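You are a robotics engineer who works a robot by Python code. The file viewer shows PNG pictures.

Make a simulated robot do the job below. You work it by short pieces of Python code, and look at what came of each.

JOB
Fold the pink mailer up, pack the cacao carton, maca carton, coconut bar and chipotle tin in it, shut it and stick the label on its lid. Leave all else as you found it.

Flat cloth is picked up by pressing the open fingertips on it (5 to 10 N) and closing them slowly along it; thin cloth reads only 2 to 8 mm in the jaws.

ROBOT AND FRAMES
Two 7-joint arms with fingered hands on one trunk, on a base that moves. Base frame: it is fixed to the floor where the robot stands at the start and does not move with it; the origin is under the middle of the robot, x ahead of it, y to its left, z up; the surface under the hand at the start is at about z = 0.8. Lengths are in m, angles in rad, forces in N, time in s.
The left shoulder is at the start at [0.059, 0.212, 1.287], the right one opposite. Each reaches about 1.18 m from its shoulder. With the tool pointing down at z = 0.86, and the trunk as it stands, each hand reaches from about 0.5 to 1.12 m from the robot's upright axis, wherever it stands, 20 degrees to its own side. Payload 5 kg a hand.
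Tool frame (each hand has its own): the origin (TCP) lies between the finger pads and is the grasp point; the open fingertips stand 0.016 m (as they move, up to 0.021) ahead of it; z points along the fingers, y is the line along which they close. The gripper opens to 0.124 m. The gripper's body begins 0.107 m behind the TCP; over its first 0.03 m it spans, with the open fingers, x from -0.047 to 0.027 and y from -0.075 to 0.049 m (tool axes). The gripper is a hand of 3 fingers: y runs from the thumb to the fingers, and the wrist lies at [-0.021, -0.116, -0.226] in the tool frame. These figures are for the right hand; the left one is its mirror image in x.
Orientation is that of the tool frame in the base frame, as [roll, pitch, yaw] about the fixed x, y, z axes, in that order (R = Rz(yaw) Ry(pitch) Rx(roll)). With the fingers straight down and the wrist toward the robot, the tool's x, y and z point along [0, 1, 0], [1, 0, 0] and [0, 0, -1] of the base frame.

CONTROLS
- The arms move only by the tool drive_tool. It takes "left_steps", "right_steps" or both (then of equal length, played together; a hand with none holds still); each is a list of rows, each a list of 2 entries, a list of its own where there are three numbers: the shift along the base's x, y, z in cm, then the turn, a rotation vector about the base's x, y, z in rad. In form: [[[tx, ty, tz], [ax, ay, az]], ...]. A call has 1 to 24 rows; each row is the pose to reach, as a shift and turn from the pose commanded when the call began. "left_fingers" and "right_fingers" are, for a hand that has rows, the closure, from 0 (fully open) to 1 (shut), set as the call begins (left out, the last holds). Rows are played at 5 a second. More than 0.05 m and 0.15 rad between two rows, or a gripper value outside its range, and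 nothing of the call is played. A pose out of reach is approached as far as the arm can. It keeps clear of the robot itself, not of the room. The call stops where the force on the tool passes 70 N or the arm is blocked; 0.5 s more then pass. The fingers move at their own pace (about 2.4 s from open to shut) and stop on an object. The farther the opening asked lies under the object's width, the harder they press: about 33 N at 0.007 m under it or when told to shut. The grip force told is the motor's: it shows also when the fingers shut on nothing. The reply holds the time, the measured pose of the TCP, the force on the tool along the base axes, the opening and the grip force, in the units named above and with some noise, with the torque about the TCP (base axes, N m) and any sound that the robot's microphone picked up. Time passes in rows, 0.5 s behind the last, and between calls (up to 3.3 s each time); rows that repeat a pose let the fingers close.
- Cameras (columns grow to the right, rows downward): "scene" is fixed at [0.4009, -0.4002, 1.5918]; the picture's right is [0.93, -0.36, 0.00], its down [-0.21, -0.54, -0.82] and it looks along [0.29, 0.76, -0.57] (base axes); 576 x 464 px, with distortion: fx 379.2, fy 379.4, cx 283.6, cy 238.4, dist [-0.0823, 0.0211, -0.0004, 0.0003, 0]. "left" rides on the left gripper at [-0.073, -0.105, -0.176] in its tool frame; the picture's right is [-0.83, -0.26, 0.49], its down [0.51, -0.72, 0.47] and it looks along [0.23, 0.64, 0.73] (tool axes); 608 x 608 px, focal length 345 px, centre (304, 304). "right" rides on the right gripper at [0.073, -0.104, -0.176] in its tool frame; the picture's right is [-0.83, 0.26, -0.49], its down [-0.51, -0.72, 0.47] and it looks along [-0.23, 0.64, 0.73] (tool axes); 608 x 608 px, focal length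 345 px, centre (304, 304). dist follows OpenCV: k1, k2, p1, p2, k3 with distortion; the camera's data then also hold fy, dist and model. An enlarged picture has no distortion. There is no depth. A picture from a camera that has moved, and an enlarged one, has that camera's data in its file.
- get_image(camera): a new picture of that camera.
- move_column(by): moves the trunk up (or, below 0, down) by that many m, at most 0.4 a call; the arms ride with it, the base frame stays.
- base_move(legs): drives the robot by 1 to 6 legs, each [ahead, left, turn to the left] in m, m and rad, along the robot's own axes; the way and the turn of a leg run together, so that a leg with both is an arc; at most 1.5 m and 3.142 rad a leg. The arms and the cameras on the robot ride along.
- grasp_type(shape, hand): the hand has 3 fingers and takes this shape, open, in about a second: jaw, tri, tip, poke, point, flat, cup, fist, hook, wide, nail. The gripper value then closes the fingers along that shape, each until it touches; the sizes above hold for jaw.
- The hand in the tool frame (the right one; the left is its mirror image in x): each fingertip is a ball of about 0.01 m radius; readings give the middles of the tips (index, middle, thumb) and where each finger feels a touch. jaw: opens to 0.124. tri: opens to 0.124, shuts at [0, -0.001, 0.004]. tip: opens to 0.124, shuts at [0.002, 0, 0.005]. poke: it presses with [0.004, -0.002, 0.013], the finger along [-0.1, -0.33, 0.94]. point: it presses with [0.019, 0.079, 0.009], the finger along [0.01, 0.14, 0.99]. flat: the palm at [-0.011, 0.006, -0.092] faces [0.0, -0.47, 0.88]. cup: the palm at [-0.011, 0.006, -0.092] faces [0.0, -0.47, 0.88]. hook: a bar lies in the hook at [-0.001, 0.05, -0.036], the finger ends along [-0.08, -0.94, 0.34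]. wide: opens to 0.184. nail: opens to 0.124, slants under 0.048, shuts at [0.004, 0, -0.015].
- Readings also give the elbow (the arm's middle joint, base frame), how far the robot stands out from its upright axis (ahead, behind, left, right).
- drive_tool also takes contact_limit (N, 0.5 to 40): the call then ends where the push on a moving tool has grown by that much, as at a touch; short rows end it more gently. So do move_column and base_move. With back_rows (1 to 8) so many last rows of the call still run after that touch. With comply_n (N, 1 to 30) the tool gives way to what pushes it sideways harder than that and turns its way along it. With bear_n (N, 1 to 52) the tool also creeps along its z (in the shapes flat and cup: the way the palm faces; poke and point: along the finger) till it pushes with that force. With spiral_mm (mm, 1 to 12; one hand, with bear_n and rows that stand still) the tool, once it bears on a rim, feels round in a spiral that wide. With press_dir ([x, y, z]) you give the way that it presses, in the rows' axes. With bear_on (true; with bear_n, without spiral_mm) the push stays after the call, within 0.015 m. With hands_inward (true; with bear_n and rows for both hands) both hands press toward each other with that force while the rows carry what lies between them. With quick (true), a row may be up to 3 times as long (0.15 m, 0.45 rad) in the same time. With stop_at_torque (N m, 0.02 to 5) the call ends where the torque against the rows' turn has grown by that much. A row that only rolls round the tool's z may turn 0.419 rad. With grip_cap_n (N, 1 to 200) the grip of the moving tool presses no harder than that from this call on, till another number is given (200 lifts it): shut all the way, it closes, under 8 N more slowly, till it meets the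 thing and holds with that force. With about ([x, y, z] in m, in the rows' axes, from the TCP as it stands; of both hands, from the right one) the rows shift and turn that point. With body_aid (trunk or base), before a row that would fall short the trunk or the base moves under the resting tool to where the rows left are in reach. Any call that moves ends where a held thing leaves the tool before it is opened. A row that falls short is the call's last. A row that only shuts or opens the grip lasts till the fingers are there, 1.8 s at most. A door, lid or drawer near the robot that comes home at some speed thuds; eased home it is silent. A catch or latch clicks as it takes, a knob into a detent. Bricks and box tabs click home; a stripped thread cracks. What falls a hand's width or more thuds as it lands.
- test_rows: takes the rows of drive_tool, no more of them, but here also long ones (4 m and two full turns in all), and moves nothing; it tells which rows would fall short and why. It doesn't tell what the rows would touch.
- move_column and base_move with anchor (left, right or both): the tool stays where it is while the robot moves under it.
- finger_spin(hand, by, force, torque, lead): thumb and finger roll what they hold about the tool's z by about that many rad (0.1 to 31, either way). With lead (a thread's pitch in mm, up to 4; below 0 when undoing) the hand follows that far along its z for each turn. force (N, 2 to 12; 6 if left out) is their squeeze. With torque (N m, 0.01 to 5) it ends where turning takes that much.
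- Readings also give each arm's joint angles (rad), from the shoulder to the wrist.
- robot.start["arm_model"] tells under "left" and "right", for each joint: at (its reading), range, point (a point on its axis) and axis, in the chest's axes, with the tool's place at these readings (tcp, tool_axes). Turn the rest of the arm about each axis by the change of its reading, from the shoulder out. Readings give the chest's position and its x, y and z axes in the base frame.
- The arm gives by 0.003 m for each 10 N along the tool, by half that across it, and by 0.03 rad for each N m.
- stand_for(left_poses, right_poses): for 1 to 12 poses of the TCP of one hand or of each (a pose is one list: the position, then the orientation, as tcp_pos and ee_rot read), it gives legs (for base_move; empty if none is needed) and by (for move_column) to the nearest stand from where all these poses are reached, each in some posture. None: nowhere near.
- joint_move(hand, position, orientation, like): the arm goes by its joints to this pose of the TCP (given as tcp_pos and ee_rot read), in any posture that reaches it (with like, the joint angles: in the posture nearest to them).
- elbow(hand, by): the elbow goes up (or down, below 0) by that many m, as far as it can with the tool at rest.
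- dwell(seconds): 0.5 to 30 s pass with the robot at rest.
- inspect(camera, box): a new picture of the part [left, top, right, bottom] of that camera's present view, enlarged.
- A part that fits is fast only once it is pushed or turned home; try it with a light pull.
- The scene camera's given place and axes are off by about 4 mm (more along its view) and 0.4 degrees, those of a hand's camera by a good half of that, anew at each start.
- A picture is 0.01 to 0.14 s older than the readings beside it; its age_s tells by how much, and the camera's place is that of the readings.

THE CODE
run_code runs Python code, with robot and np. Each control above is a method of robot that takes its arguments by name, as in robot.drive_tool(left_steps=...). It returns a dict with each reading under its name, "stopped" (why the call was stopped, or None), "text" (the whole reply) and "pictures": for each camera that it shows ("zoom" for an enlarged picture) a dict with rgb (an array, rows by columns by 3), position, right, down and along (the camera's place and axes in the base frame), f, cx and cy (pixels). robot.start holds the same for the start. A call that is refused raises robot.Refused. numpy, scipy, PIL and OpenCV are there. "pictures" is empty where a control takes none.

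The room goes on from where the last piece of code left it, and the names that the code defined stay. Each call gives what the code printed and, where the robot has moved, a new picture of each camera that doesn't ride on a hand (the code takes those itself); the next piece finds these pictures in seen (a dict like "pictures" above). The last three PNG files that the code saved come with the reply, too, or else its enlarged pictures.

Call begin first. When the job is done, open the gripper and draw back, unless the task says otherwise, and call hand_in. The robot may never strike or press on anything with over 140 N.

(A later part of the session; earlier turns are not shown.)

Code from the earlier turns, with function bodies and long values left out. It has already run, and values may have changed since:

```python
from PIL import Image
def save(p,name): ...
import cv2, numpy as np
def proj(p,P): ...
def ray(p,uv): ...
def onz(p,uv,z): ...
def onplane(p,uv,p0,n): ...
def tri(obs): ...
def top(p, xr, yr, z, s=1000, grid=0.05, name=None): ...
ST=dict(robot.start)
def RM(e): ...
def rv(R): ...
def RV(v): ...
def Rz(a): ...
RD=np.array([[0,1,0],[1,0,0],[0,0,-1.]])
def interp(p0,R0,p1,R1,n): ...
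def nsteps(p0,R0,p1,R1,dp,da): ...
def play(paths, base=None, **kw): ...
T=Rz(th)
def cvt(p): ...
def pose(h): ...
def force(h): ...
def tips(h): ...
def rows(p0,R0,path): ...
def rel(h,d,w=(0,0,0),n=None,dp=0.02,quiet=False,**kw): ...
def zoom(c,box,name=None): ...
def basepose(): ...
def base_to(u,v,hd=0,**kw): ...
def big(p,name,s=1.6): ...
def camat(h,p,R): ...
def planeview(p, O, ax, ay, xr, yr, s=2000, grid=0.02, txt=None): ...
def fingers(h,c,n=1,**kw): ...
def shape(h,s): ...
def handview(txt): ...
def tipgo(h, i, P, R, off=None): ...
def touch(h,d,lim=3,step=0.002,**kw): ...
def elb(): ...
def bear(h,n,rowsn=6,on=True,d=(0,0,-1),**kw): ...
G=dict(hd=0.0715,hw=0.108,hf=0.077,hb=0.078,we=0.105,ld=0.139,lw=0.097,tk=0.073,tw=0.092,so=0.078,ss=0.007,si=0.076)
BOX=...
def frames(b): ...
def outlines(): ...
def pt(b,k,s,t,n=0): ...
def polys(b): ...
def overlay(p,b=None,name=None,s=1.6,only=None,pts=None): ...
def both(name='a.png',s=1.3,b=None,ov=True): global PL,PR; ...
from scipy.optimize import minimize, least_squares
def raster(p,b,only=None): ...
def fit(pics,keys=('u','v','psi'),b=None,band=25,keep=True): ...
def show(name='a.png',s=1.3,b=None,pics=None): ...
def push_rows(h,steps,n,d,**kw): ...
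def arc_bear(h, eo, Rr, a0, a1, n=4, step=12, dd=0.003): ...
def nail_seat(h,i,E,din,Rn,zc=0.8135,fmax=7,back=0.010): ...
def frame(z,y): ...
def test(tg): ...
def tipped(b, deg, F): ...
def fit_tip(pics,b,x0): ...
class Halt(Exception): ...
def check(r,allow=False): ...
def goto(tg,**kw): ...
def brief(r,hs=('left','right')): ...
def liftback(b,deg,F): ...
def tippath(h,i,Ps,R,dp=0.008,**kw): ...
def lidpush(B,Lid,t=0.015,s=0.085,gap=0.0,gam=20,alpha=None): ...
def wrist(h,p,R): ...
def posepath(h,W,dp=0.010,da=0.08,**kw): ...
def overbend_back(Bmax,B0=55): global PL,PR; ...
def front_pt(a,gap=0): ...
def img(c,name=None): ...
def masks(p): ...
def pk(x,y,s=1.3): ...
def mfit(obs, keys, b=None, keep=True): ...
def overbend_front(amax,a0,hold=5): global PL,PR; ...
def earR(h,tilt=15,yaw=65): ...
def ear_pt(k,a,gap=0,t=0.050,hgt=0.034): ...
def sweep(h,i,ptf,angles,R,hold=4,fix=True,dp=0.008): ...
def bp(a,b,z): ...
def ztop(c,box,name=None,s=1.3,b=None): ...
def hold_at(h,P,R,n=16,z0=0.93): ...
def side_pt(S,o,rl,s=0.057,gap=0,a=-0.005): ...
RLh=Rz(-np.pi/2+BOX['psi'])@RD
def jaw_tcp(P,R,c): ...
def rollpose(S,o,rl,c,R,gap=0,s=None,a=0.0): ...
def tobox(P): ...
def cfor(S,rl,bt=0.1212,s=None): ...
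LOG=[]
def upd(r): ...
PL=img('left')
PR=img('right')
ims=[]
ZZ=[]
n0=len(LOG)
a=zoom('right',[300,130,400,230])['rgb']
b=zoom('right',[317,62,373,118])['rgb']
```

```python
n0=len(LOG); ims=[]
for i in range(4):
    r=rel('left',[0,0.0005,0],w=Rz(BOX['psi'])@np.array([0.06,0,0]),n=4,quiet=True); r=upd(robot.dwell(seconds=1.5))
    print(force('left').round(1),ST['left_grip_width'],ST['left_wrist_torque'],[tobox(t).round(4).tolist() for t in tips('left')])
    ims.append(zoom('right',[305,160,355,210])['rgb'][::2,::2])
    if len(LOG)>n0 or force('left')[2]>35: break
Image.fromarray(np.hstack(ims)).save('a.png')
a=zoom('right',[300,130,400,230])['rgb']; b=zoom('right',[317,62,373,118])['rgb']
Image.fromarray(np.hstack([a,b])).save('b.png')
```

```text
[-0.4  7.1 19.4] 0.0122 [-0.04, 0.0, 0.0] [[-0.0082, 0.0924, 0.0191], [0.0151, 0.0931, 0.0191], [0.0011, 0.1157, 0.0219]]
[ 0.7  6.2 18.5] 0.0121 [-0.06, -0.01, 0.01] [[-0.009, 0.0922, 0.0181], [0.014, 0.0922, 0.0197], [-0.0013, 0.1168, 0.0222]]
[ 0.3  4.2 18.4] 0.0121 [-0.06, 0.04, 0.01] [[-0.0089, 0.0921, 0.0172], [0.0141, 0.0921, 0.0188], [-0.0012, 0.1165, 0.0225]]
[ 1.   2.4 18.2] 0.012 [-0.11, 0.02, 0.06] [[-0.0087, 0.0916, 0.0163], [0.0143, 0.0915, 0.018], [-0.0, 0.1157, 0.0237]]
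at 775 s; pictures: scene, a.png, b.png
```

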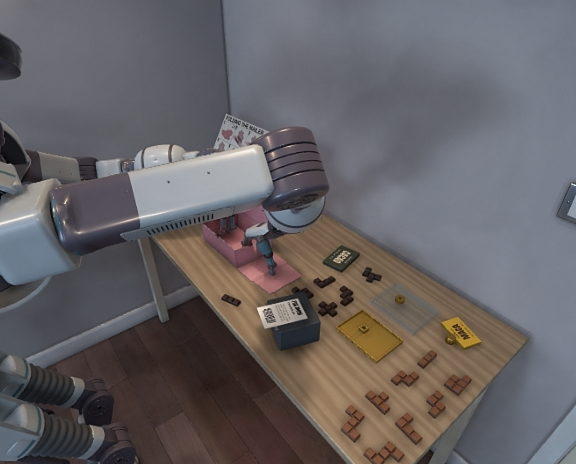

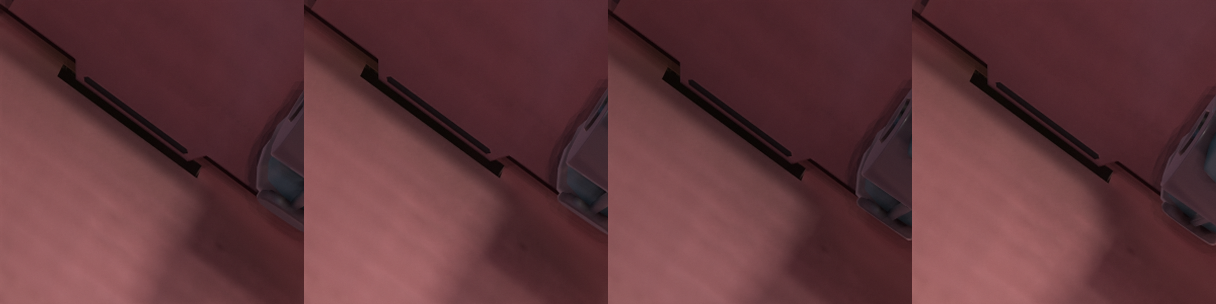

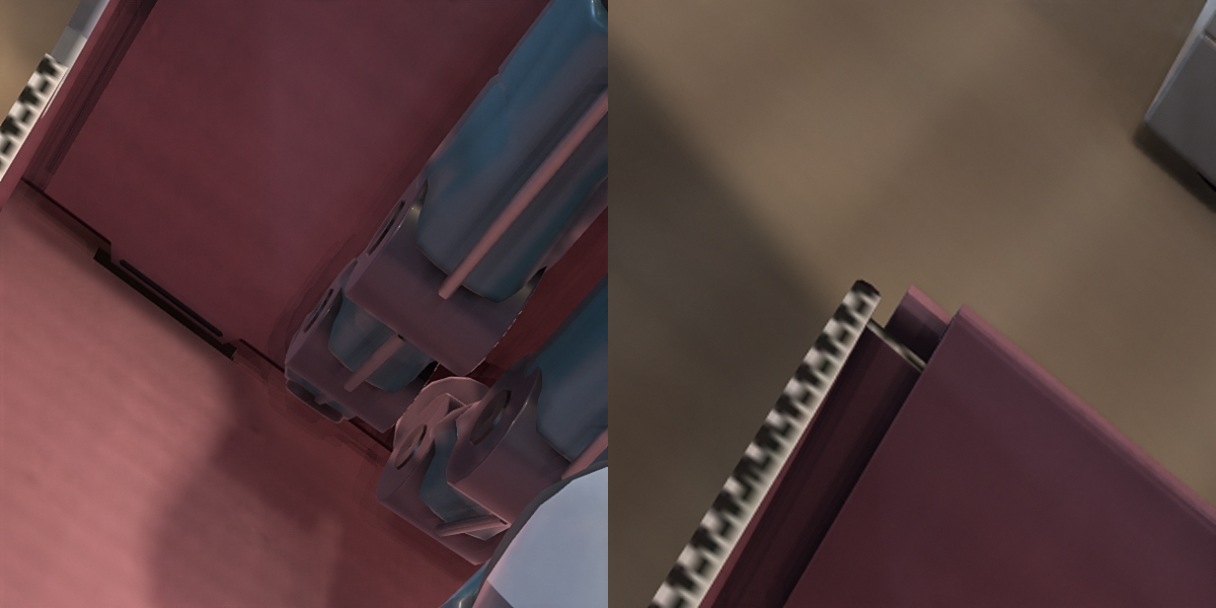

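```python
zA=zoom('right',[305,155,365,215])
r=rel('right',[0,0,0.13],n=8)
r=goto({'right':([0.76,0.36,1.02],Rz(1.0)@RD)})
PR=img('right'); uv=proj(PR,bp(-0.038,0.10,0))[0]; print(uv)
zB=zoom('right',[uv[0]-26,uv[1]-26,uv[0]+26,uv[1]+26])
Image.fromarray(np.hstack([zA['rgb'],zB['rgb']])).save('a.png'); save(PR,'b.png')
```

```text
t=779.4
  right p [0.81   0.3235 0.9395] z [-0.  0. -1.] y [-0.04  1.    0.  ] F [0.8 1.  0.5] w 0.1211 gf 0.0
t=785.3
  right p [0.7605 0.363  1.0191] z [ 0.  0. -1.] y [0.54 0.84 0.  ] F [0.3 0.3 0.1] w 0.1211 gf 0.0
[195.947  286.2024]
at 785 s; pictures: scene, a.png, b.png
```

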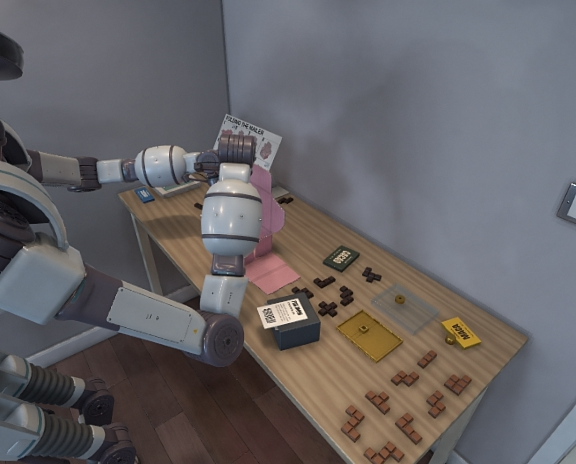

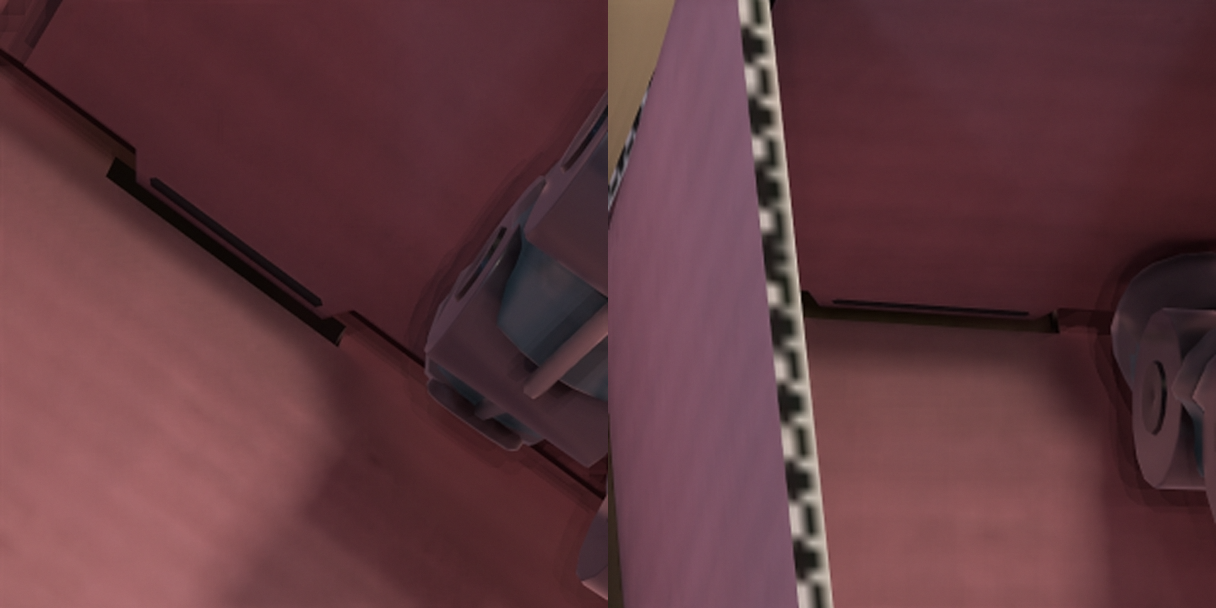

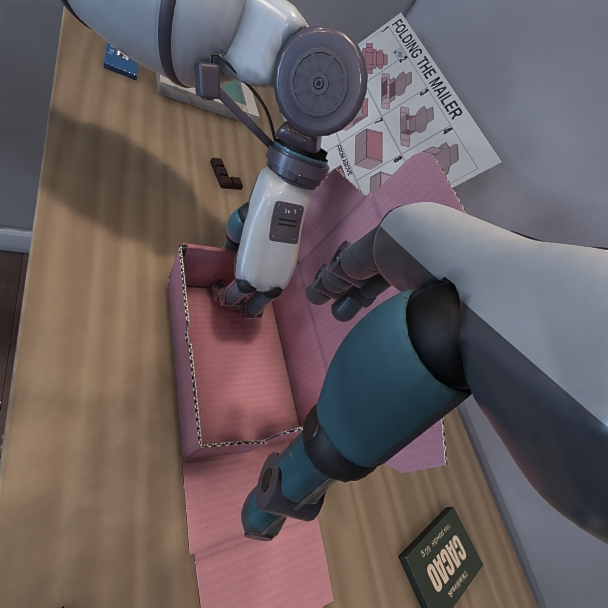

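```python
def reltri(views,ref3):
    # views: (pic, uv_ref, uv_pt); position of pt relative to ref, linearised round ref3
    A=[];b=[]
    Rb=Rz(BOX['psi'])
    for p,r0,q in views:
        J=np.stack([(proj(p,ref3+Rb[:,i]*1e-4)[0]-proj(p,ref3)[0])/1e-4 for i in range(3)],1)
        A.append(J);b.append(np.array(q,float)-np.array(r0,float))
    x,res,_,_=np.linalg.lstsq(np.vstack(A),np.concatenate(b),rcond=None); return np.round(x*1000,2),np.round(np.sqrt(res),1)
ref=bp(-0.023,0.0995,0)
print('tab tip',reltri([(zA,(337,346),(324,318)),(zB,(450,333),(430,322))],ref))
print('tab root',reltri([(zA,(337,346),(352,310)),(zB,(450,333),(452,309))],ref))
print('slit end',reltri([(zA,(337,346),(321,302)),(zB,(450,333),(420,314))],ref))
```

```text
tab tip (array([-2.8 ,  0.42,  1.52]), array([1.]))
tab root (array([-0.92,  0.78,  3.97]), array([1.2]))
slit end (array([-4.11,  0.86,  2.53]), array([0.]))
at 785 s; pictures: none, as the robot has not moved
```

```python
n0=len(LOG)
r=rel('left',[0,-0.001,0.005],w=Rz(BOX['psi'])@np.array([-0.20,0,0]),n=8,left_fingers=1.0,grip_cap_n=40)
r=upd(robot.dwell(seconds=2)); brief(r,('left',)); print([tobox(t).round(4).tolist() for t in tips('left')])
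zC=zoom('right',[uv[0]-26,uv[1]-26,uv[0]+26,uv[1]+26]); zD=zoom('right',[160,225,300,365])
Image.fromarray(np.hstack([zC['rgb'],zD['rgb']])).save('a.png')
```

```text
t=787.1
  left p [0.8043 0.562  0.8195] z [-0.    0.04 -1.  ] y [ 0.04 -1.   -0.04] F [-0.6  0.2  3.1] w 0.0090 gf 32.6
  + left_touch: [[-0.0073, 0.0044, 0.004], [0.016, 0.0045, 0.0042], [0.0004, -0.0041, 0.0022]]
t=789.1
  left p [0.8042 0.5621 0.8197] z [-0.    0.04 -1.  ] y [ 0.04 -1.   -0.04] F [ 0.6 -0.1  0.4] w 0.0085 gf 32.8
  + left_mean force: [-0.13, -0.03, 0.32]
  + left_touch: [[-0.0054, 0.0054, 0.0034], [0.015, 0.0049, 0.0045], [0.0012, -0.0044, 0.0015]]
[[-0.0062, 0.0922, 0.0138], [0.0154, 0.0917, 0.014], [0.0008, 0.1165, 0.0162]]
at 789 s; pictures: scene, a.png
```

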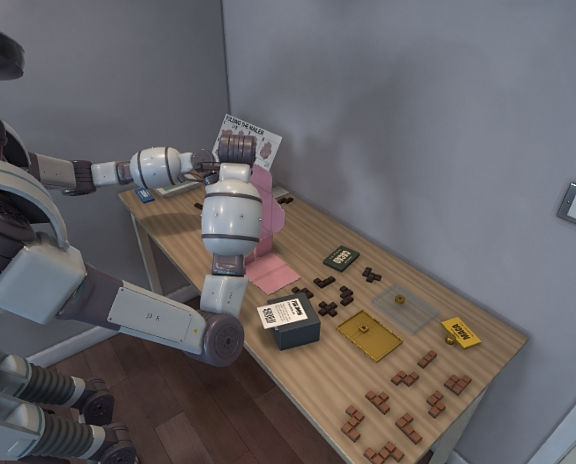

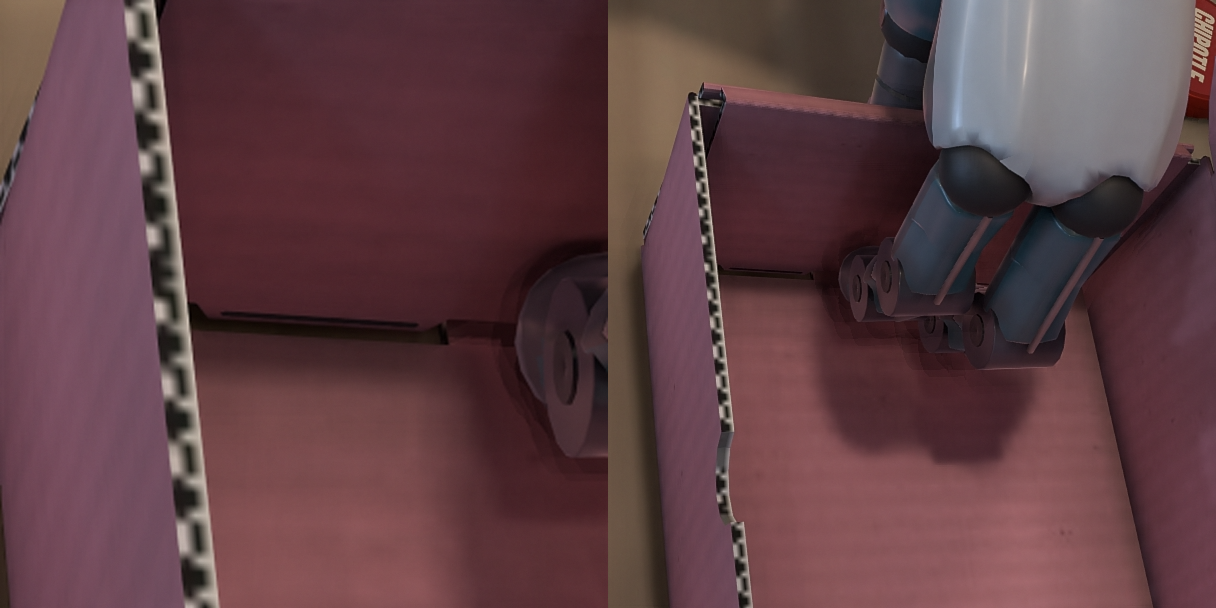

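```python
r=rel('left',[0,0,0.001],n=3,left_fingers=0.80); print([tobox(t).round(4).tolist() for t in tips('left')])
zC=zoom('right',[160,225,300,365])
r=rel('left',[0,0,0.0],n=4,left_fingers=0.55); print([tobox(t).round(4).tolist() for t in tips('left')])
zD=zoom('right',[160,225,300,365])
Image.fromarray(np.hstack([zC['rgb'],zD['rgb']])).save('a.png')
```

```text
t=791.3
  left p [0.8035 0.5622 0.8212] z [-0.    0.04 -1.  ] y [ 0.04 -1.   -0.04] F [-0.2 -0.4 -0.1] w 0.0273 gf 0.0
[[-0.0111, 0.0811, 0.0133], [0.0142, 0.0797, 0.0127], [-0.0015, 0.1281, 0.0172]]
t=792.9
  left p [0.8033 0.5621 0.8209] z [-0.    0.04 -1.  ] y [ 0.04 -1.   -0.04] F [-0.2 -0.9 -0.3] w 0.0562 gf 0.1
  + left_mean force: [0.05, -0.4, 0.29]
  + left_touch: [None, [0.0158, 0.0289, 0.0026], None]
[[-0.0101, 0.0661, 0.0118], [0.014, 0.066, 0.0131], [-0.0013, 0.1431, 0.0175]]
at 793 s; pictures: scene, a.png
```

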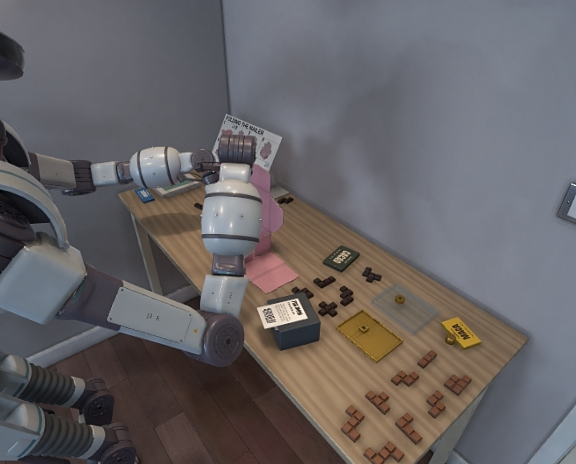

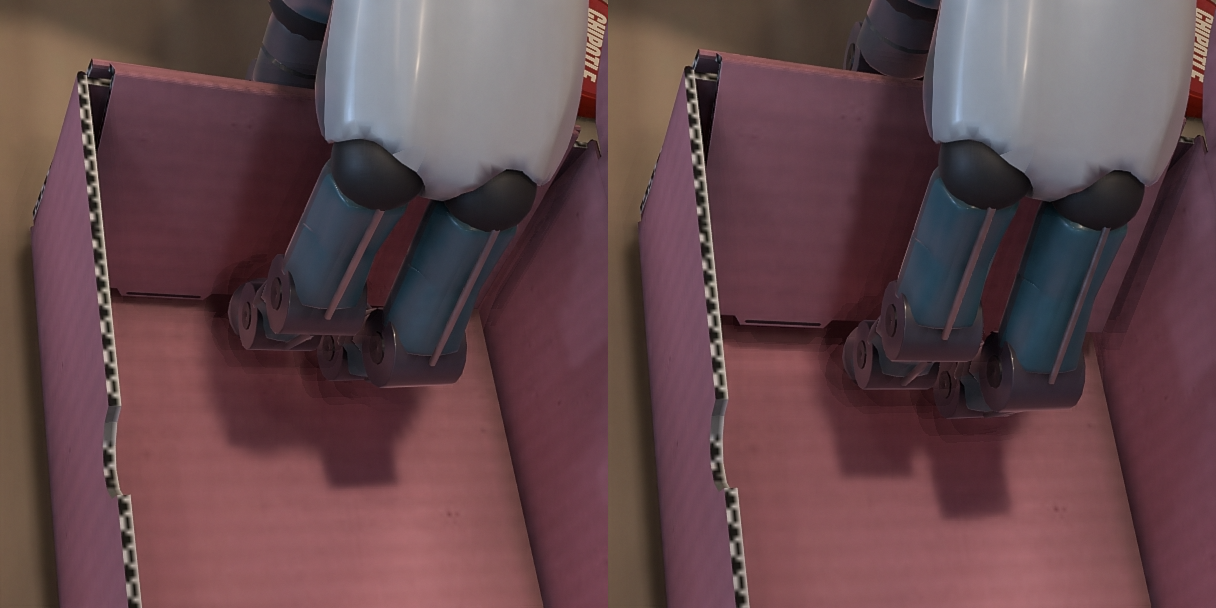

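```python
r=goto({'right':([0.70,0.42,1.02],RD)}); shape('right','fist'); print(ST['right_fingertips'])
r=rel('left',[0,0,0.008],n=3,quiet=True)
PL=img('left');PR=img('right'); BOX.update(SL=86,SL1=50,SL2=105,B=87); fit([PL,PR],keys=('u','v','psi')); show('b.png')
RLh=Rz(-np.pi/2+BOX['psi'])@RD
r=posepath('left',[(bp(0.034,0.102,0.026),RLh)],dp=0.005)
r=posepath('left',[(bp(0.034,0.104,0.026),RLh)]*8,dp=0.005,left_fingers=1.0,grip_cap_n=16); print([tobox(t).round(4).tolist() for t in tips('left')])
PL=img('left');PR=img('right'); BOX.update(SL=90,SL1=65,SL2=115); fit([PL,PR],keys=('u','v','psi')); show(); elb()
```

```text
t=794.7
  right p [0.743  0.3806 1.0191] z [ 0.  0. -1.] y [0.76 0.65 0.  ] F [0.5 0.2 0.2] w 0.1211 gf 0.1
  + right hand out of reach, approached as far as the arm can: row 3 (row 3: joint 5, 7 at its end (1 is at the shoulder); short by 0.003 m and 0.035 rad)
t=794.7
  left p [0.8033 0.5621 0.8209] z [-0.    0.04 -1.  ] y [ 0.04 -1.   -0.04] F [ 0.5 -0.7  0.1] w 0.0559 gf 0.0
  right p [0.743  0.3806 1.0191] z [ 0.  0. -1.] y [0.76 0.65 0.  ] F [0.5 0.2 0.2] w 0.1211 gf 0.1
  + left_touch: [None, [0.0156, 0.0297, 0.001], None]
  + right hand out of reach, approached as far as the arm can: row 3 (row 3: joint 5, 7 at its end (1 is at the shoulder); short by 0.003 m and 0.035 rad)
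Traceback (most recent call last):
  File "code85", line 2, in <module>
    r=goto({'right':([0.70,0.42,1.02],RD)}); shape('right','fist'); print(ST['right_fingertips'])
  File "code36", line 10, in goto
    return check(_goto(tg,**kw),allow='contact_limit' in kw)
  File "code36", line 6, in check
    brief(r); raise Halt(str(bad)+str(r['stopped']))
              ^^^^^^^^^^^^^^^^^^^^^^^^^^^^^^^^^^^^^^
Halt: ['right hand out of reach, approached as far as the arm can']None
at 795 s; pictures: scene
```

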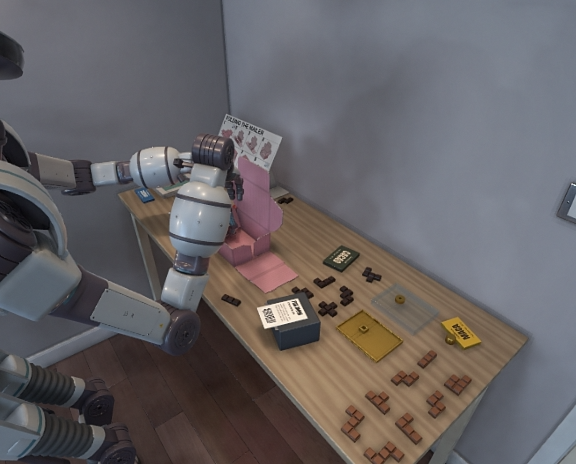

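```python
print(ST['right_joint angles'],ST['left_joint angles']); elb()
for j in robot.start['arm_model']['right']['joints'] if 'joints' in robot.start['arm_model']['right'] else []: print(j)
print(robot.start['arm_model']['right'])
both('a.png',ov=False); PS=img('scene','s.png')
print(pose('right'),pose('left'))
```

```text
[0.902, -0.112, -0.342, 2.098, -2.854, 1.963, 3.009] [1.11, 0.812, -0.785, 1.585, 1.543, -1.335, -1.059]
elbows [0.422 0.862 1.037] [0.438 0.175 0.883]
{'at': [0.9327, 0.06772, -0.75346, 2.12703, -0.02827, -2.00172, 0.74403], 'range': [[-1.15192, 2.96706], [-0.40143, 2.56563], [-2.56563, 2.56563], [0.03491, 2.51327], [-2.86234, 2.86234], [-2.00713, 2.00713], [-3.00197, 3.00197]], 'point': [[0.02, -0.128, 0.0], [0.02, -0.2117, 0.0], [0.135, -0.2214, -0.0853], [0.4203, -0.2196, -0.2642], [0.4505, -0.1217, -0.1604], [0.4437, 0.0631, 0.0762], [0.4912, 0.063, 0.0484]], 'axis': [[0.0, -1.0, 0.0], [-0.5956, 0.0, -0.8033], [0.8014, -0.0676, -0.5943], [0.3679, -0.7277, 0.5789], [-0.0227, 0.6154, 0.7879], [0.3415, -0.7359, 0.5846], [0.8632, -0.0006, -0.5049]], 'slides': [False, False, False, False, False, False, False], 'tcp': [0.6375, 0.0843, -0.0873], 'tool_axes': [[0.0006, 1.0, -0.0001], [0.9227, -0.0006, 0.3855], [0.3855, -0.0003, -0.9227]]}
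(array([0.743 , 0.3806, 1.0191]), array([[-0.6515,  0.7587,  0.0026],
       [ 0.7587,  0.6515,  0.0009],
       [-0.001 ,  0.0026, -1.    ]])) (array([0.8033, 0.5621, 0.8209]), array([[ 0.9993,  0.0362, -0.0024],
       [ 0.0363, -0.9986,  0.0375],
       [-0.001 , -0.0376, -0.9993]]))
at 795 s; pictures: a.png, s.png
```

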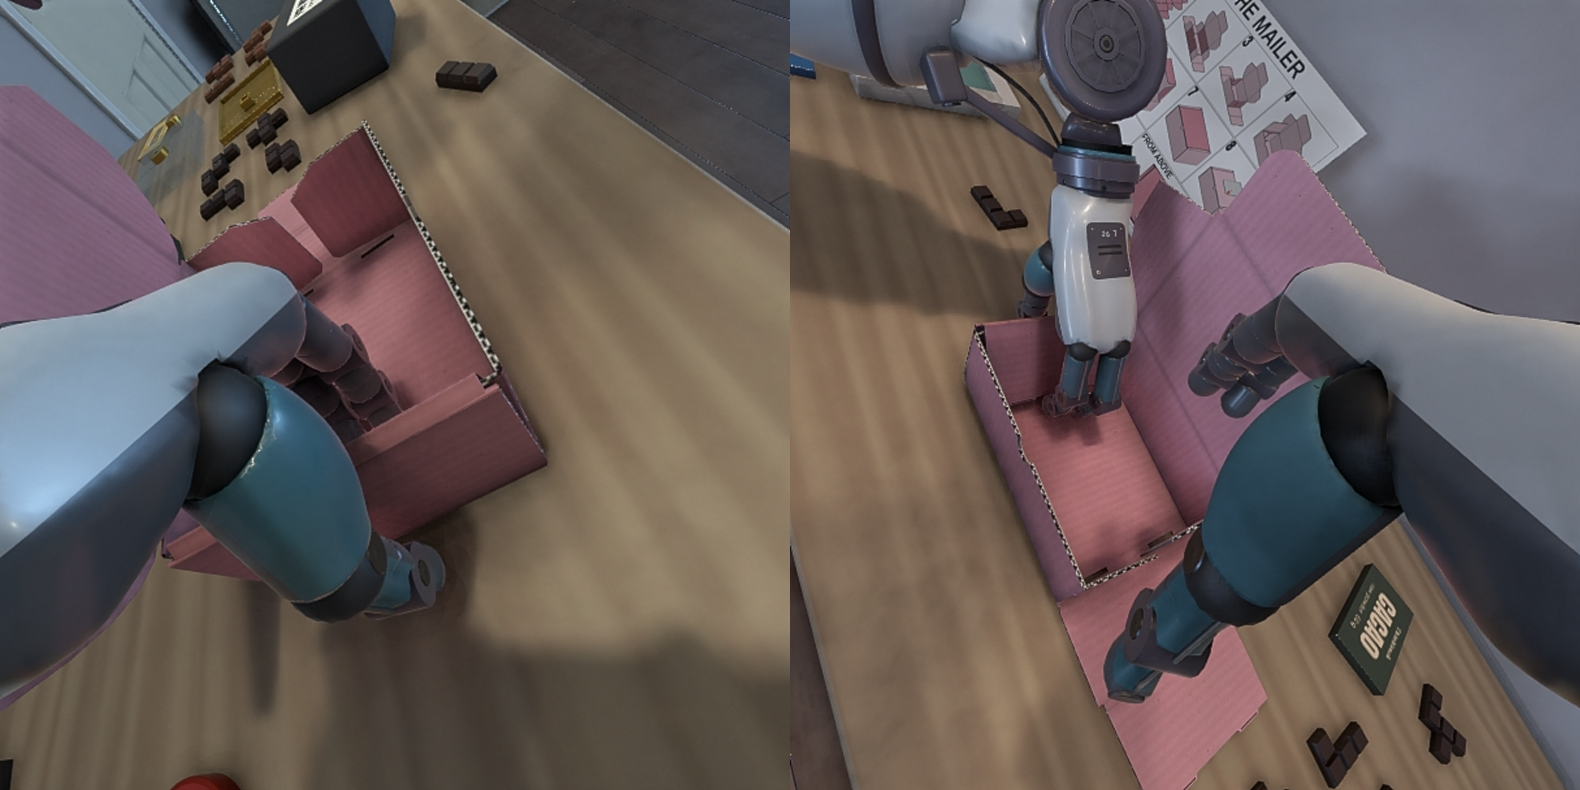

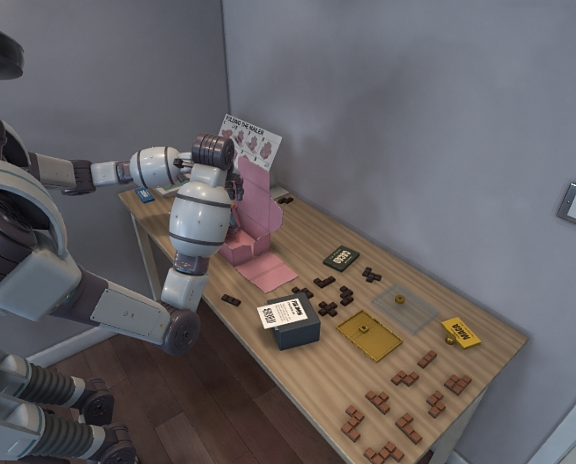

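```python
p,R=pose('right')
r=test({'right':[([0.70,0.25,1.10],R),([0.66,0.05,1.16],R)]})
```

```text
right hand would fall short: row 1, 2 (row 1: joint 6, 7 at its end (1 is at the shoulder); short by 0.131 m and 0.0 rad; another posture of the arm reaches the last pose; with body_aid the robot looks for a place from which the rows are in reach)
right fingertips at the last pose, as now bent (base frame): [[0.647, 0.303, 1.157], [0.668, 0.291, 1.155], [0.578, 0.178, 1.158]]
at 795 s; pictures: scene
```

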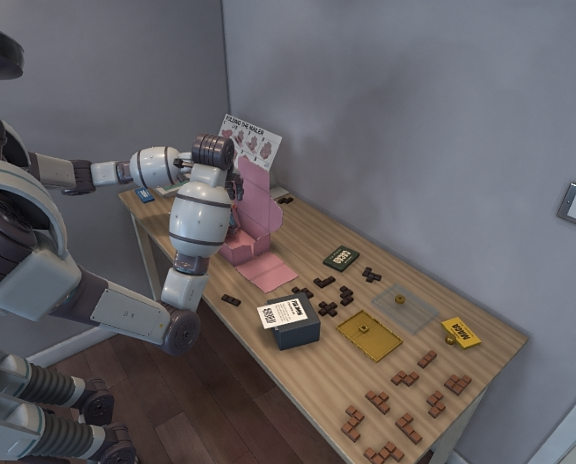

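```python
from scipy.spatial.transform import Rotation as Rot
AM=robot.start['arm_model']
def chest():
    return T.T@np.array(ST['chest position']), T.T@np.array(ST['chest axes']).T
def fk(h,q,ch=None,allp=False):
    m=AM[h]; c,C=ch or chest(); R=np.eye(3); t=np.zeros(3); P=[]
    for i in range(7):
        p=np.array(m['point'][i]); a=np.array(m['axis'][i]); P.append(c+C@(R@p+t))
        Ri=Rot.from_rotvec(a/np.linalg.norm(a)*(q[i]-m['at'][i])).as_matrix()
        t=R@(p-Ri@p)+t; R=R@Ri
    p=c+C@(R@np.array(m['tcp'])+t); Rt=C@R@np.array(m['tool_axes']).T
    return (p,Rt,np.array(P)) if allp else (p,Rt)
for h in ('left','right'):
    p,R,P=fk(h,ST[h+'_joint angles'],allp=True); print(p,pose(h)[0]); print(np.round(R,2),np.round(pose(h)[1],2)); print(P.round(3))
def ik(h,p,R,q0,w=0.02,ch=None):
    lo,hi=np.array(AM[h]['range']).T; q0=np.clip(np.array(q0,float),lo+0.02,hi-0.02)
    def res(q):
        pp,RR=fk(h,q,ch); return np.concatenate([(pp-p)*10,Rot.from_matrix(RR@R.T).as_rotvec(),w*(q-q0)])
    o=least_squares(res,q0,bounds=(lo+0.01,hi-0.01)); return o.x,np.linalg.norm(o.fun[:6])
q0=np.array(ST['right_joint angles'])
for dq in ([0,0.3,0,0,0,0,0],[0,0,-0.3,0,0,0,0],[0,0,0.3,0,0,0,0],[0.3,0,0,0,0,0,0],[0,0,0,0,0.3,0,0],[0,0,0,0,0,-0.3,0],[0,0,0,0,0,0,-0.3]):
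    p,R,P=fk('right',q0+dq,allp=True); print(dq,p.round(3),R[:,2].round(2),P[3].round(3))
```

```text
[0.803  0.5631 0.8222] [0.8033 0.5621 0.8209]
[[ 1.    0.04 -0.  ]
 [ 0.04 -1.    0.04]
 [-0.   -0.04 -1.  ]] [[ 1.    0.04 -0.  ]
 [ 0.04 -1.    0.04]
 [-0.   -0.04 -1.  ]]
[[0.178 0.448 1.284]
 [0.178 0.531 1.284]
 [0.242 0.636 1.209]
 [0.422 0.862 1.036]
 [0.561 0.819 1.029]
 [0.821 0.671 1.052]
 [0.822 0.639 1.007]]
[0.7424 0.3796 1.0193] [0.743  0.3806 1.0191]
[[-0.65  0.76  0.  ]
 [ 0.76  0.65  0.  ]
 [-0.    0.   -1.  ]] [[-0.65  0.76  0.  ]
 [ 0.76  0.65  0.  ]
 [-0.    0.   -1.  ]]
[[0.179 0.192 1.284]
 [0.18  0.108 1.284]
 [0.248 0.124 1.159]
 [0.437 0.175 0.884]
 [0.531 0.217 0.987]
 [0.668 0.288 1.245]
 [0.693 0.309 1.201]]
[0, 0.3, 0, 0, 0, 0, 0] [0.771 0.219 0.969] [-0.02 -0.26 -0.97] [0.436 0.032 0.886]
[0, 0, -0.3, 0, 0, 0, 0] [0.668 0.478 0.991] [ 0.05 -0.13 -0.99] [0.432 0.184 0.883]
[0, 0, 0.3, 0, 0, 0, 0] [0.79  0.262 1.03 ] [-0.01  0.15 -0.99] [0.439 0.164 0.884]
[0.3, 0, 0, 0, 0, 0, 0] [0.795 0.38  1.198] [ 0.3   0.   -0.95] [0.543 0.175 0.978]
[0, 0, 0, 0, 0.3, 0, 0] [0.697 0.423 1.031] [-0.08  0.13 -0.99] [0.437 0.175 0.884]
[0, 0, 0, 0, 0, -0.3, 0] [0.795 0.412 1.063] [ 0.25  0.17 -0.95] [0.437 0.175 0.884]
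[0, 0, 0, 0, 0, 0, -0.3] [0.749 0.367 1.017] [ 0.13 -0.12 -0.98] [0.437 0.175 0.884]
at 795 s; pictures: none, as the robot has not moved
```

```python
q1=q0+np.array([0.1,0.55,0.1,0,0.25,-0.4,-0.5])
W=[fk('right',q0+(q1-q0)*t) for t in np.linspace(0,1,6)[1:]]
for t,(p,R) in zip(np.linspace(0,1,6)[1:],W): print(p.round(3),R[:,2].round(2),fk('right',q0+(q1-q0)*t,allp=True)[2][3].round(3))
test({'right':W})
```

```text
[0.775 0.329 1.019] [ 0.11 -0.06 -0.99] [0.447 0.122 0.886]
[0.806 0.277 1.025] [ 0.23 -0.13 -0.97] [0.455 0.068 0.893]
[0.833 0.223 1.039] [ 0.33 -0.2  -0.92] [0.459 0.016 0.905]
[0.856 0.169 1.06 ] [ 0.44 -0.26 -0.86] [ 0.46  -0.036  0.922]
[0.874 0.116 1.088] [ 0.53 -0.32 -0.78] [ 0.456 -0.086  0.943]
every row is in reach
right fingertips at the last pose, as now bent (base frame): [[0.82, 0.433, 1.085], [0.839, 0.427, 1.098], [0.781, 0.295, 1.083]]
at 795 s; pictures: scene
```

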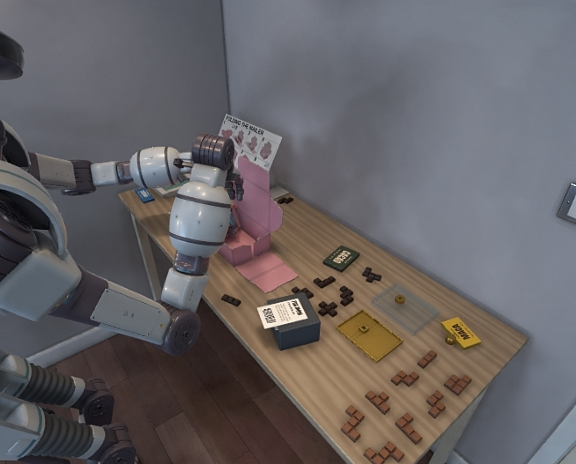

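```python
q1=q0+np.array([0.05,0.7,0.0,0.3,0.3,-0.45,-0.4])
W=[fk('right',q0+(q1-q0)*t) for t in np.linspace(0,1,6)[1:]]
for t,(p,R) in zip(np.linspace(0,1,6)[1:],W): print(p.round(3),R[:,2].round(2),fk('right',q0+(q1-q0)*t,allp=True)[2][3].round(3))
r=test({'right':W})
if 'every row' in r['text'] and max(p[0] for p,R in W)<0.79:
    posepath('right',W,dp=0.025,da=0.1); print(ST['right_joint angles']); elb()
```

```text
[0.762 0.327 1.028] [ 0.16 -0.06 -0.99] [0.443 0.108 0.883]
[0.775 0.277 1.044] [ 0.31 -0.13 -0.94] [0.445 0.041 0.89 ]
[0.781 0.233 1.066] [ 0.45 -0.18 -0.87] [ 0.442 -0.024  0.905]
[0.781 0.195 1.092] [ 0.57 -0.23 -0.78] [ 0.434 -0.087  0.927]
[0.773 0.164 1.119] [ 0.68 -0.26 -0.68] [ 0.422 -0.146  0.957]
every row is in reach
right fingertips at the last pose, as now bent (base frame): [[0.699, 0.452, 1.116], [0.716, 0.449, 1.133], [0.682, 0.31, 1.112]]
t=797.6
  right p [0.7726 0.1616 1.1196] z [ 0.68 -0.26 -0.68] y [0.43 0.9  0.08] F [-0.4 -0.8  0.5] w 0.1211 gf 0.1
[0.918, 0.499, -0.272, 2.402, -2.576, 1.573, 2.525]
elbows [0.422 0.862 1.037] [ 0.421 -0.11   0.932]
at 798 s; pictures: scene
```

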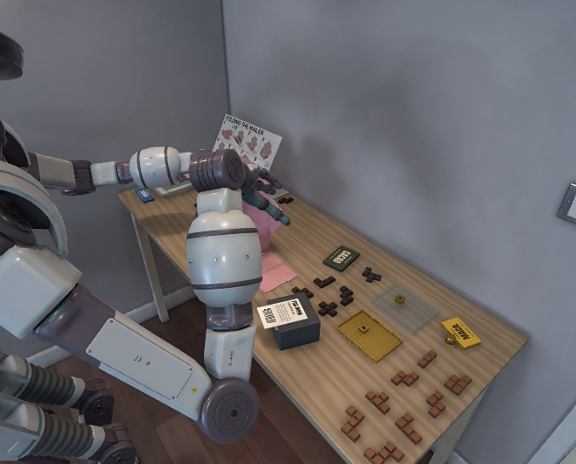

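```python
p,R=pose('right')
goto({'right':([0.76,-0.02,1.16],R)}); print(ST['right_joint angles']); elb()
def jm(h,p,R,like=None):
    e=Rot.from_matrix(T@R).as_euler('xyz')
    kw={'like':[float(x) for x in like]} if like is not None else {}
    r=upd(robot.joint_move(hand=h,position=[float(x) for x in T@np.array(p,float)],orientation=[float(x) for x in e],**kw)); brief(r,(h,)); print(ST[h+'_joint angles']); elb(); return r
pt_=np.array([0.74,-0.05,1.12]); Rt_=RD
q,e=ik('right',pt_,Rt_,[1.3,0.4,-1.3,2.0,0.2,-1.6,1.2]); print(q.round(2),e)
qa=np.array(ST['right_joint angles'])
for t in np.linspace(0,1,9): print(fk('right',qa+(q-qa)*t)[0].round(3))
```

```text
t=799.2
  right p [ 0.7614 -0.0211  1.1585] z [ 0.68 -0.26 -0.68] y [0.43 0.9  0.08] F [ 1.   0.3 -0.5] w 0.1211 gf 0.1
[0.771, 0.724, 0.175, 2.328, -2.152, 1.492, 2.318]
elbows [0.422 0.862 1.037] [ 0.345 -0.212  0.968]
[ 1.5   1.38 -0.9   2.2   1.16 -1.34  0.81] 0.0007698387609209054
[ 0.761 -0.021  1.159]
[0.752 0.108 1.23 ]
[0.714 0.19  1.312]
[0.7   0.213 1.394]
[0.736 0.191 1.445]
[0.805 0.141 1.433]
[0.856 0.076 1.349]
[0.84  0.008 1.225]
[ 0.74 -0.05  1.12]
at 799 s; pictures: scene
```

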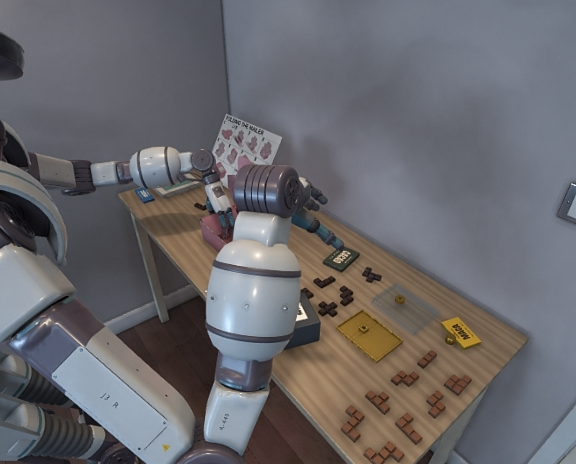

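```python
try:
    jm('right',pt_,Rt_,q)
except robot.Refused as ex:
    print('refused',ex)
```

```text
t=805.7
  right p [ 0.7396 -0.0503  1.1211] z [ 0.  0. -1.] y [ 1. -0.  0.] F [-0.2 -0.3 -0.3] w 0.1211 gf 0.1
[1.424, 1.368, -0.827, 2.199, 1.152, -1.34, 0.801]
elbows [0.42  0.863 1.04 ] [ 0.301 -0.356  1.246]
at 806 s; pictures: scene
```

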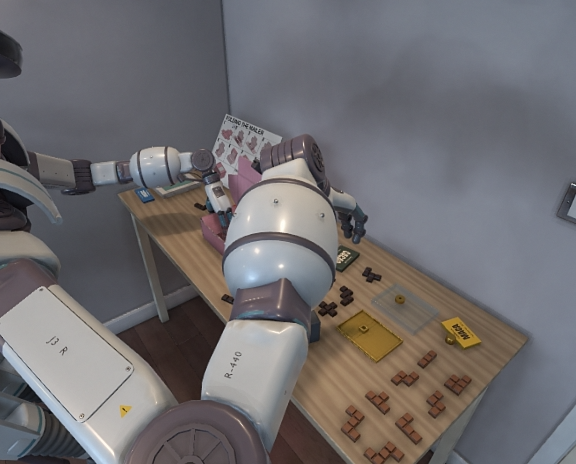

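```python
fingers('left',0.1,n=4)
p,R=pose('left')
goto({'left':(p+[0,0,0.16],R)})
goto({'right':([0.72,0.25,1.05],Rz(0.3)@RD)},dp=0.03); print(ST['right_joint angles']); elb()
goto({'left':([0.78,0.60,1.0],R)})
shape('left','flat'); print(tips('left'),ST['left_fingertips'])
both('a.png',ov=False)
```

```text
t=809.3
  left p [0.8035 0.5628 0.9828] z [-0.    0.04 -1.  ] y [ 0.04 -1.   -0.04] F [ 0.2 -0.4  0.2] w 0.1115 gf 0.1
t=812.2
  right p [0.7204 0.2497 1.048 ] z [ 0. -0. -1.] y [ 0.95  0.3  -0.  ] F [-1.1  0.6  0.6] w 0.1211 gf 0.2
[1.491, 0.789, -1.052, 2.293, 0.852, -1.578, 0.99]
elbows [0.448 0.878 1.093] [ 0.509 -0.21   1.132]
t=813.0
  left p [0.7811 0.6017 0.9992] z [-0.    0.04 -1.  ] y [ 0.04 -1.   -0.04] F [ 0.6 -0.4  0.3] w 0.1116 gf 0.0
[[0.7694 0.4815 1.0243]
 [0.8004 0.4742 1.0144]
 [0.7242 0.5342 1.0526]] [[-0.0164, 0.1181, -0.029], [0.0143, 0.1269, -0.0195], [-0.0597, 0.0628, -0.0551]]
at 814 s; pictures: scene, a.png
```

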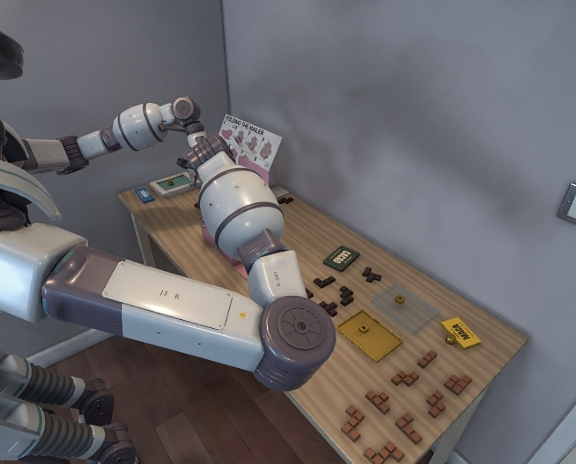

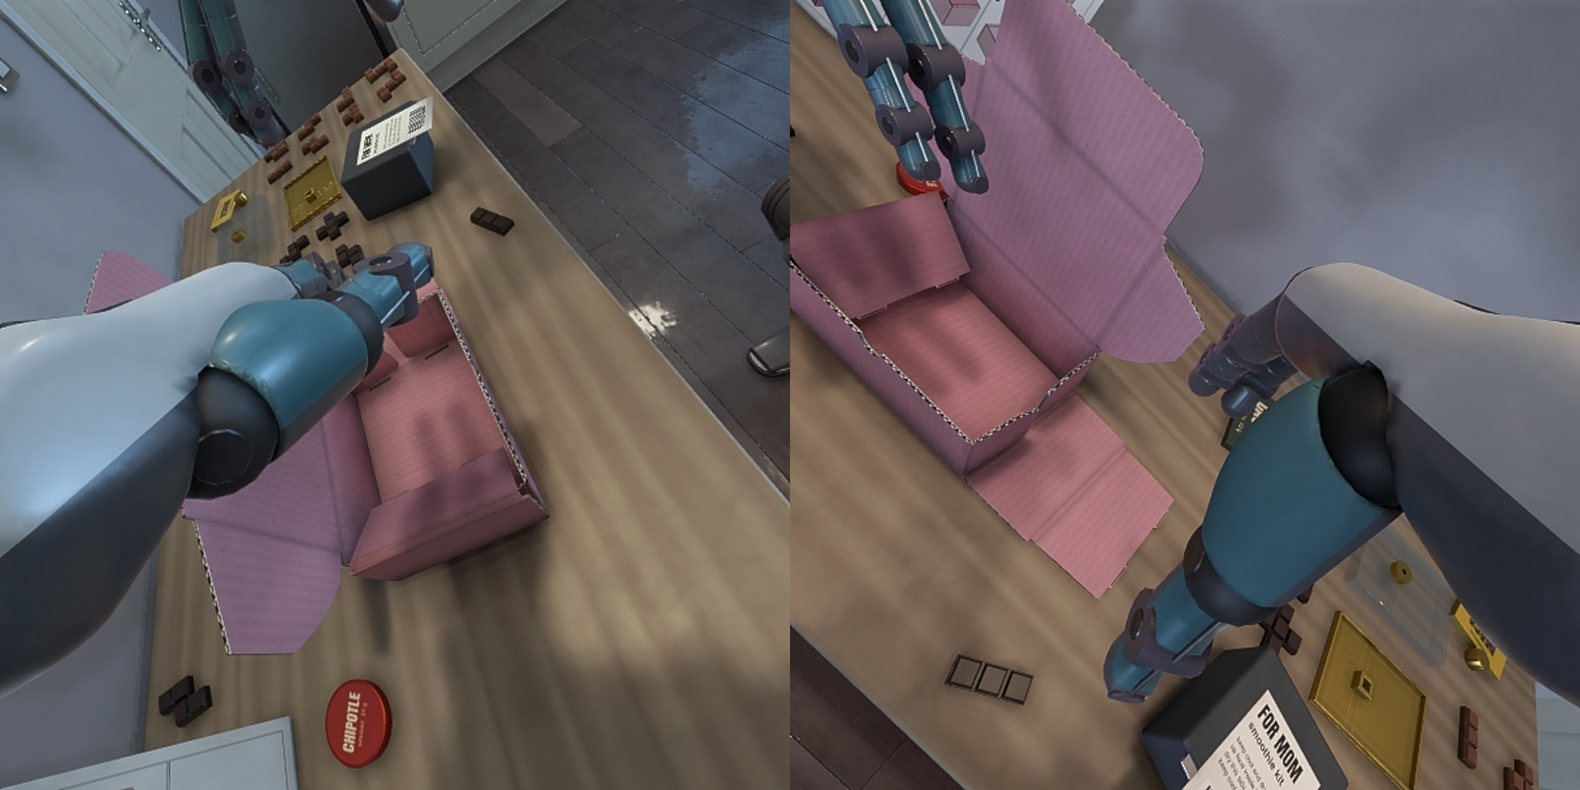

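```python
BOX.update(SL=83,SL1=54,SL2=100)
fit([PL,PR],('u','v','psi'))
show('a.png')
z=zoom('left',[240,320,440,470],'z.png')
```

```text
fit {'u': 0.8058, 'v': 0.4725, 'psi': -0.02}
at 814 s; pictures: a.png, z.png
```

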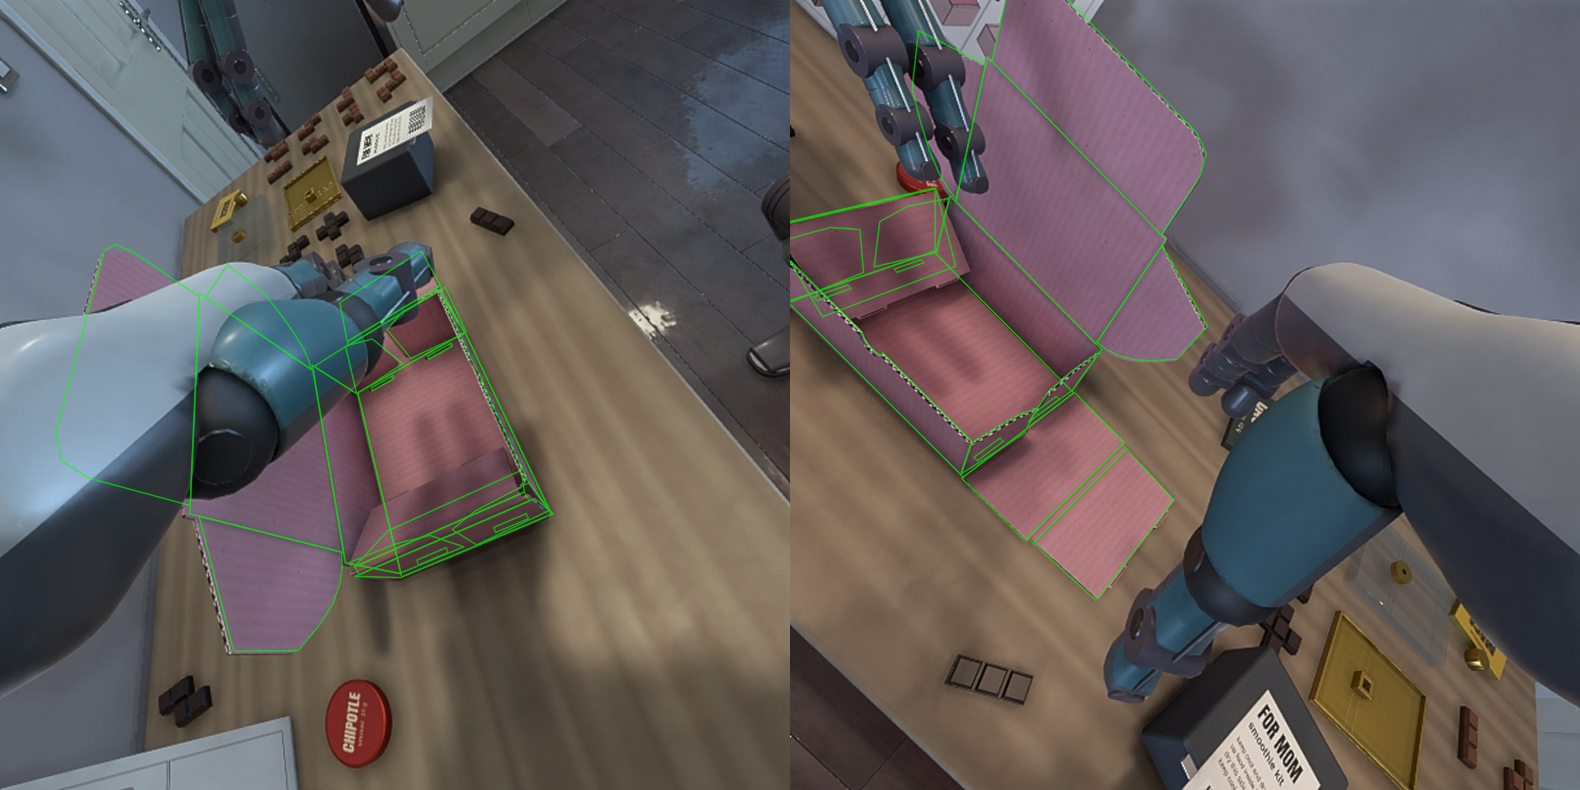

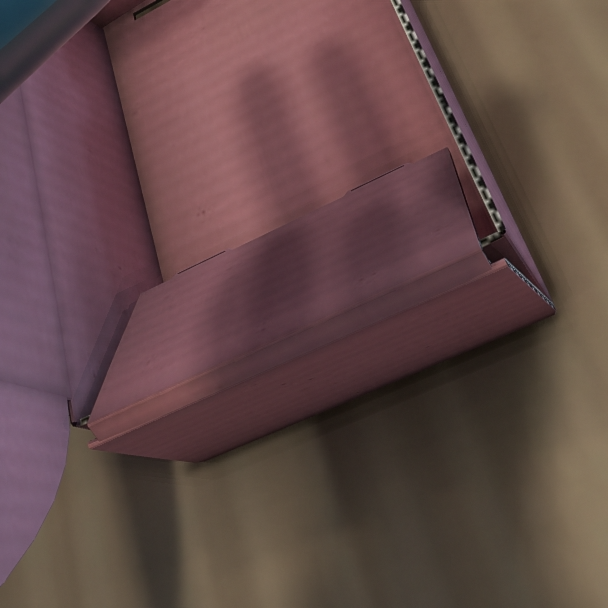

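```python
obs=[('SL2',0.076,-0.069,0,(z,(450,148))),('SL2',0.076,0.069,0,(z,(141,293))),('SL2',0,0.069,0,(z,(88,427))),('SL',0.078,0.0705,0,(z,(90,447))),('SL',0.078,-0.0705,0,(z,(506,258))),('SL2',0.076,0.069,0,pk(970,272)),('SL2',0,0.069,0,pk(941,193)),('SL',0,-0.0705,0,(z,(554,311))),('SL',0,0.0705,0,(z,(195,461)))]
mfit(obs,('SL','SL1','SL2'))
Image.fromarray(overlay(z,only=['SL','SL1','SL2'],s=1.6)).save('z.png')
```

```text
mfit {'SL': 85.4751, 'SL1': 26.7835, 'SL2': 107.5755} res [13.4 -7.4 -2.7  2.   7.7 -2.3 14.4 -9.3  2.1  3.7  2.  -4.2 -3.4 -4.2  3.5 -3.7 17.1 -9.4]
at 814 s; pictures: z.png
```

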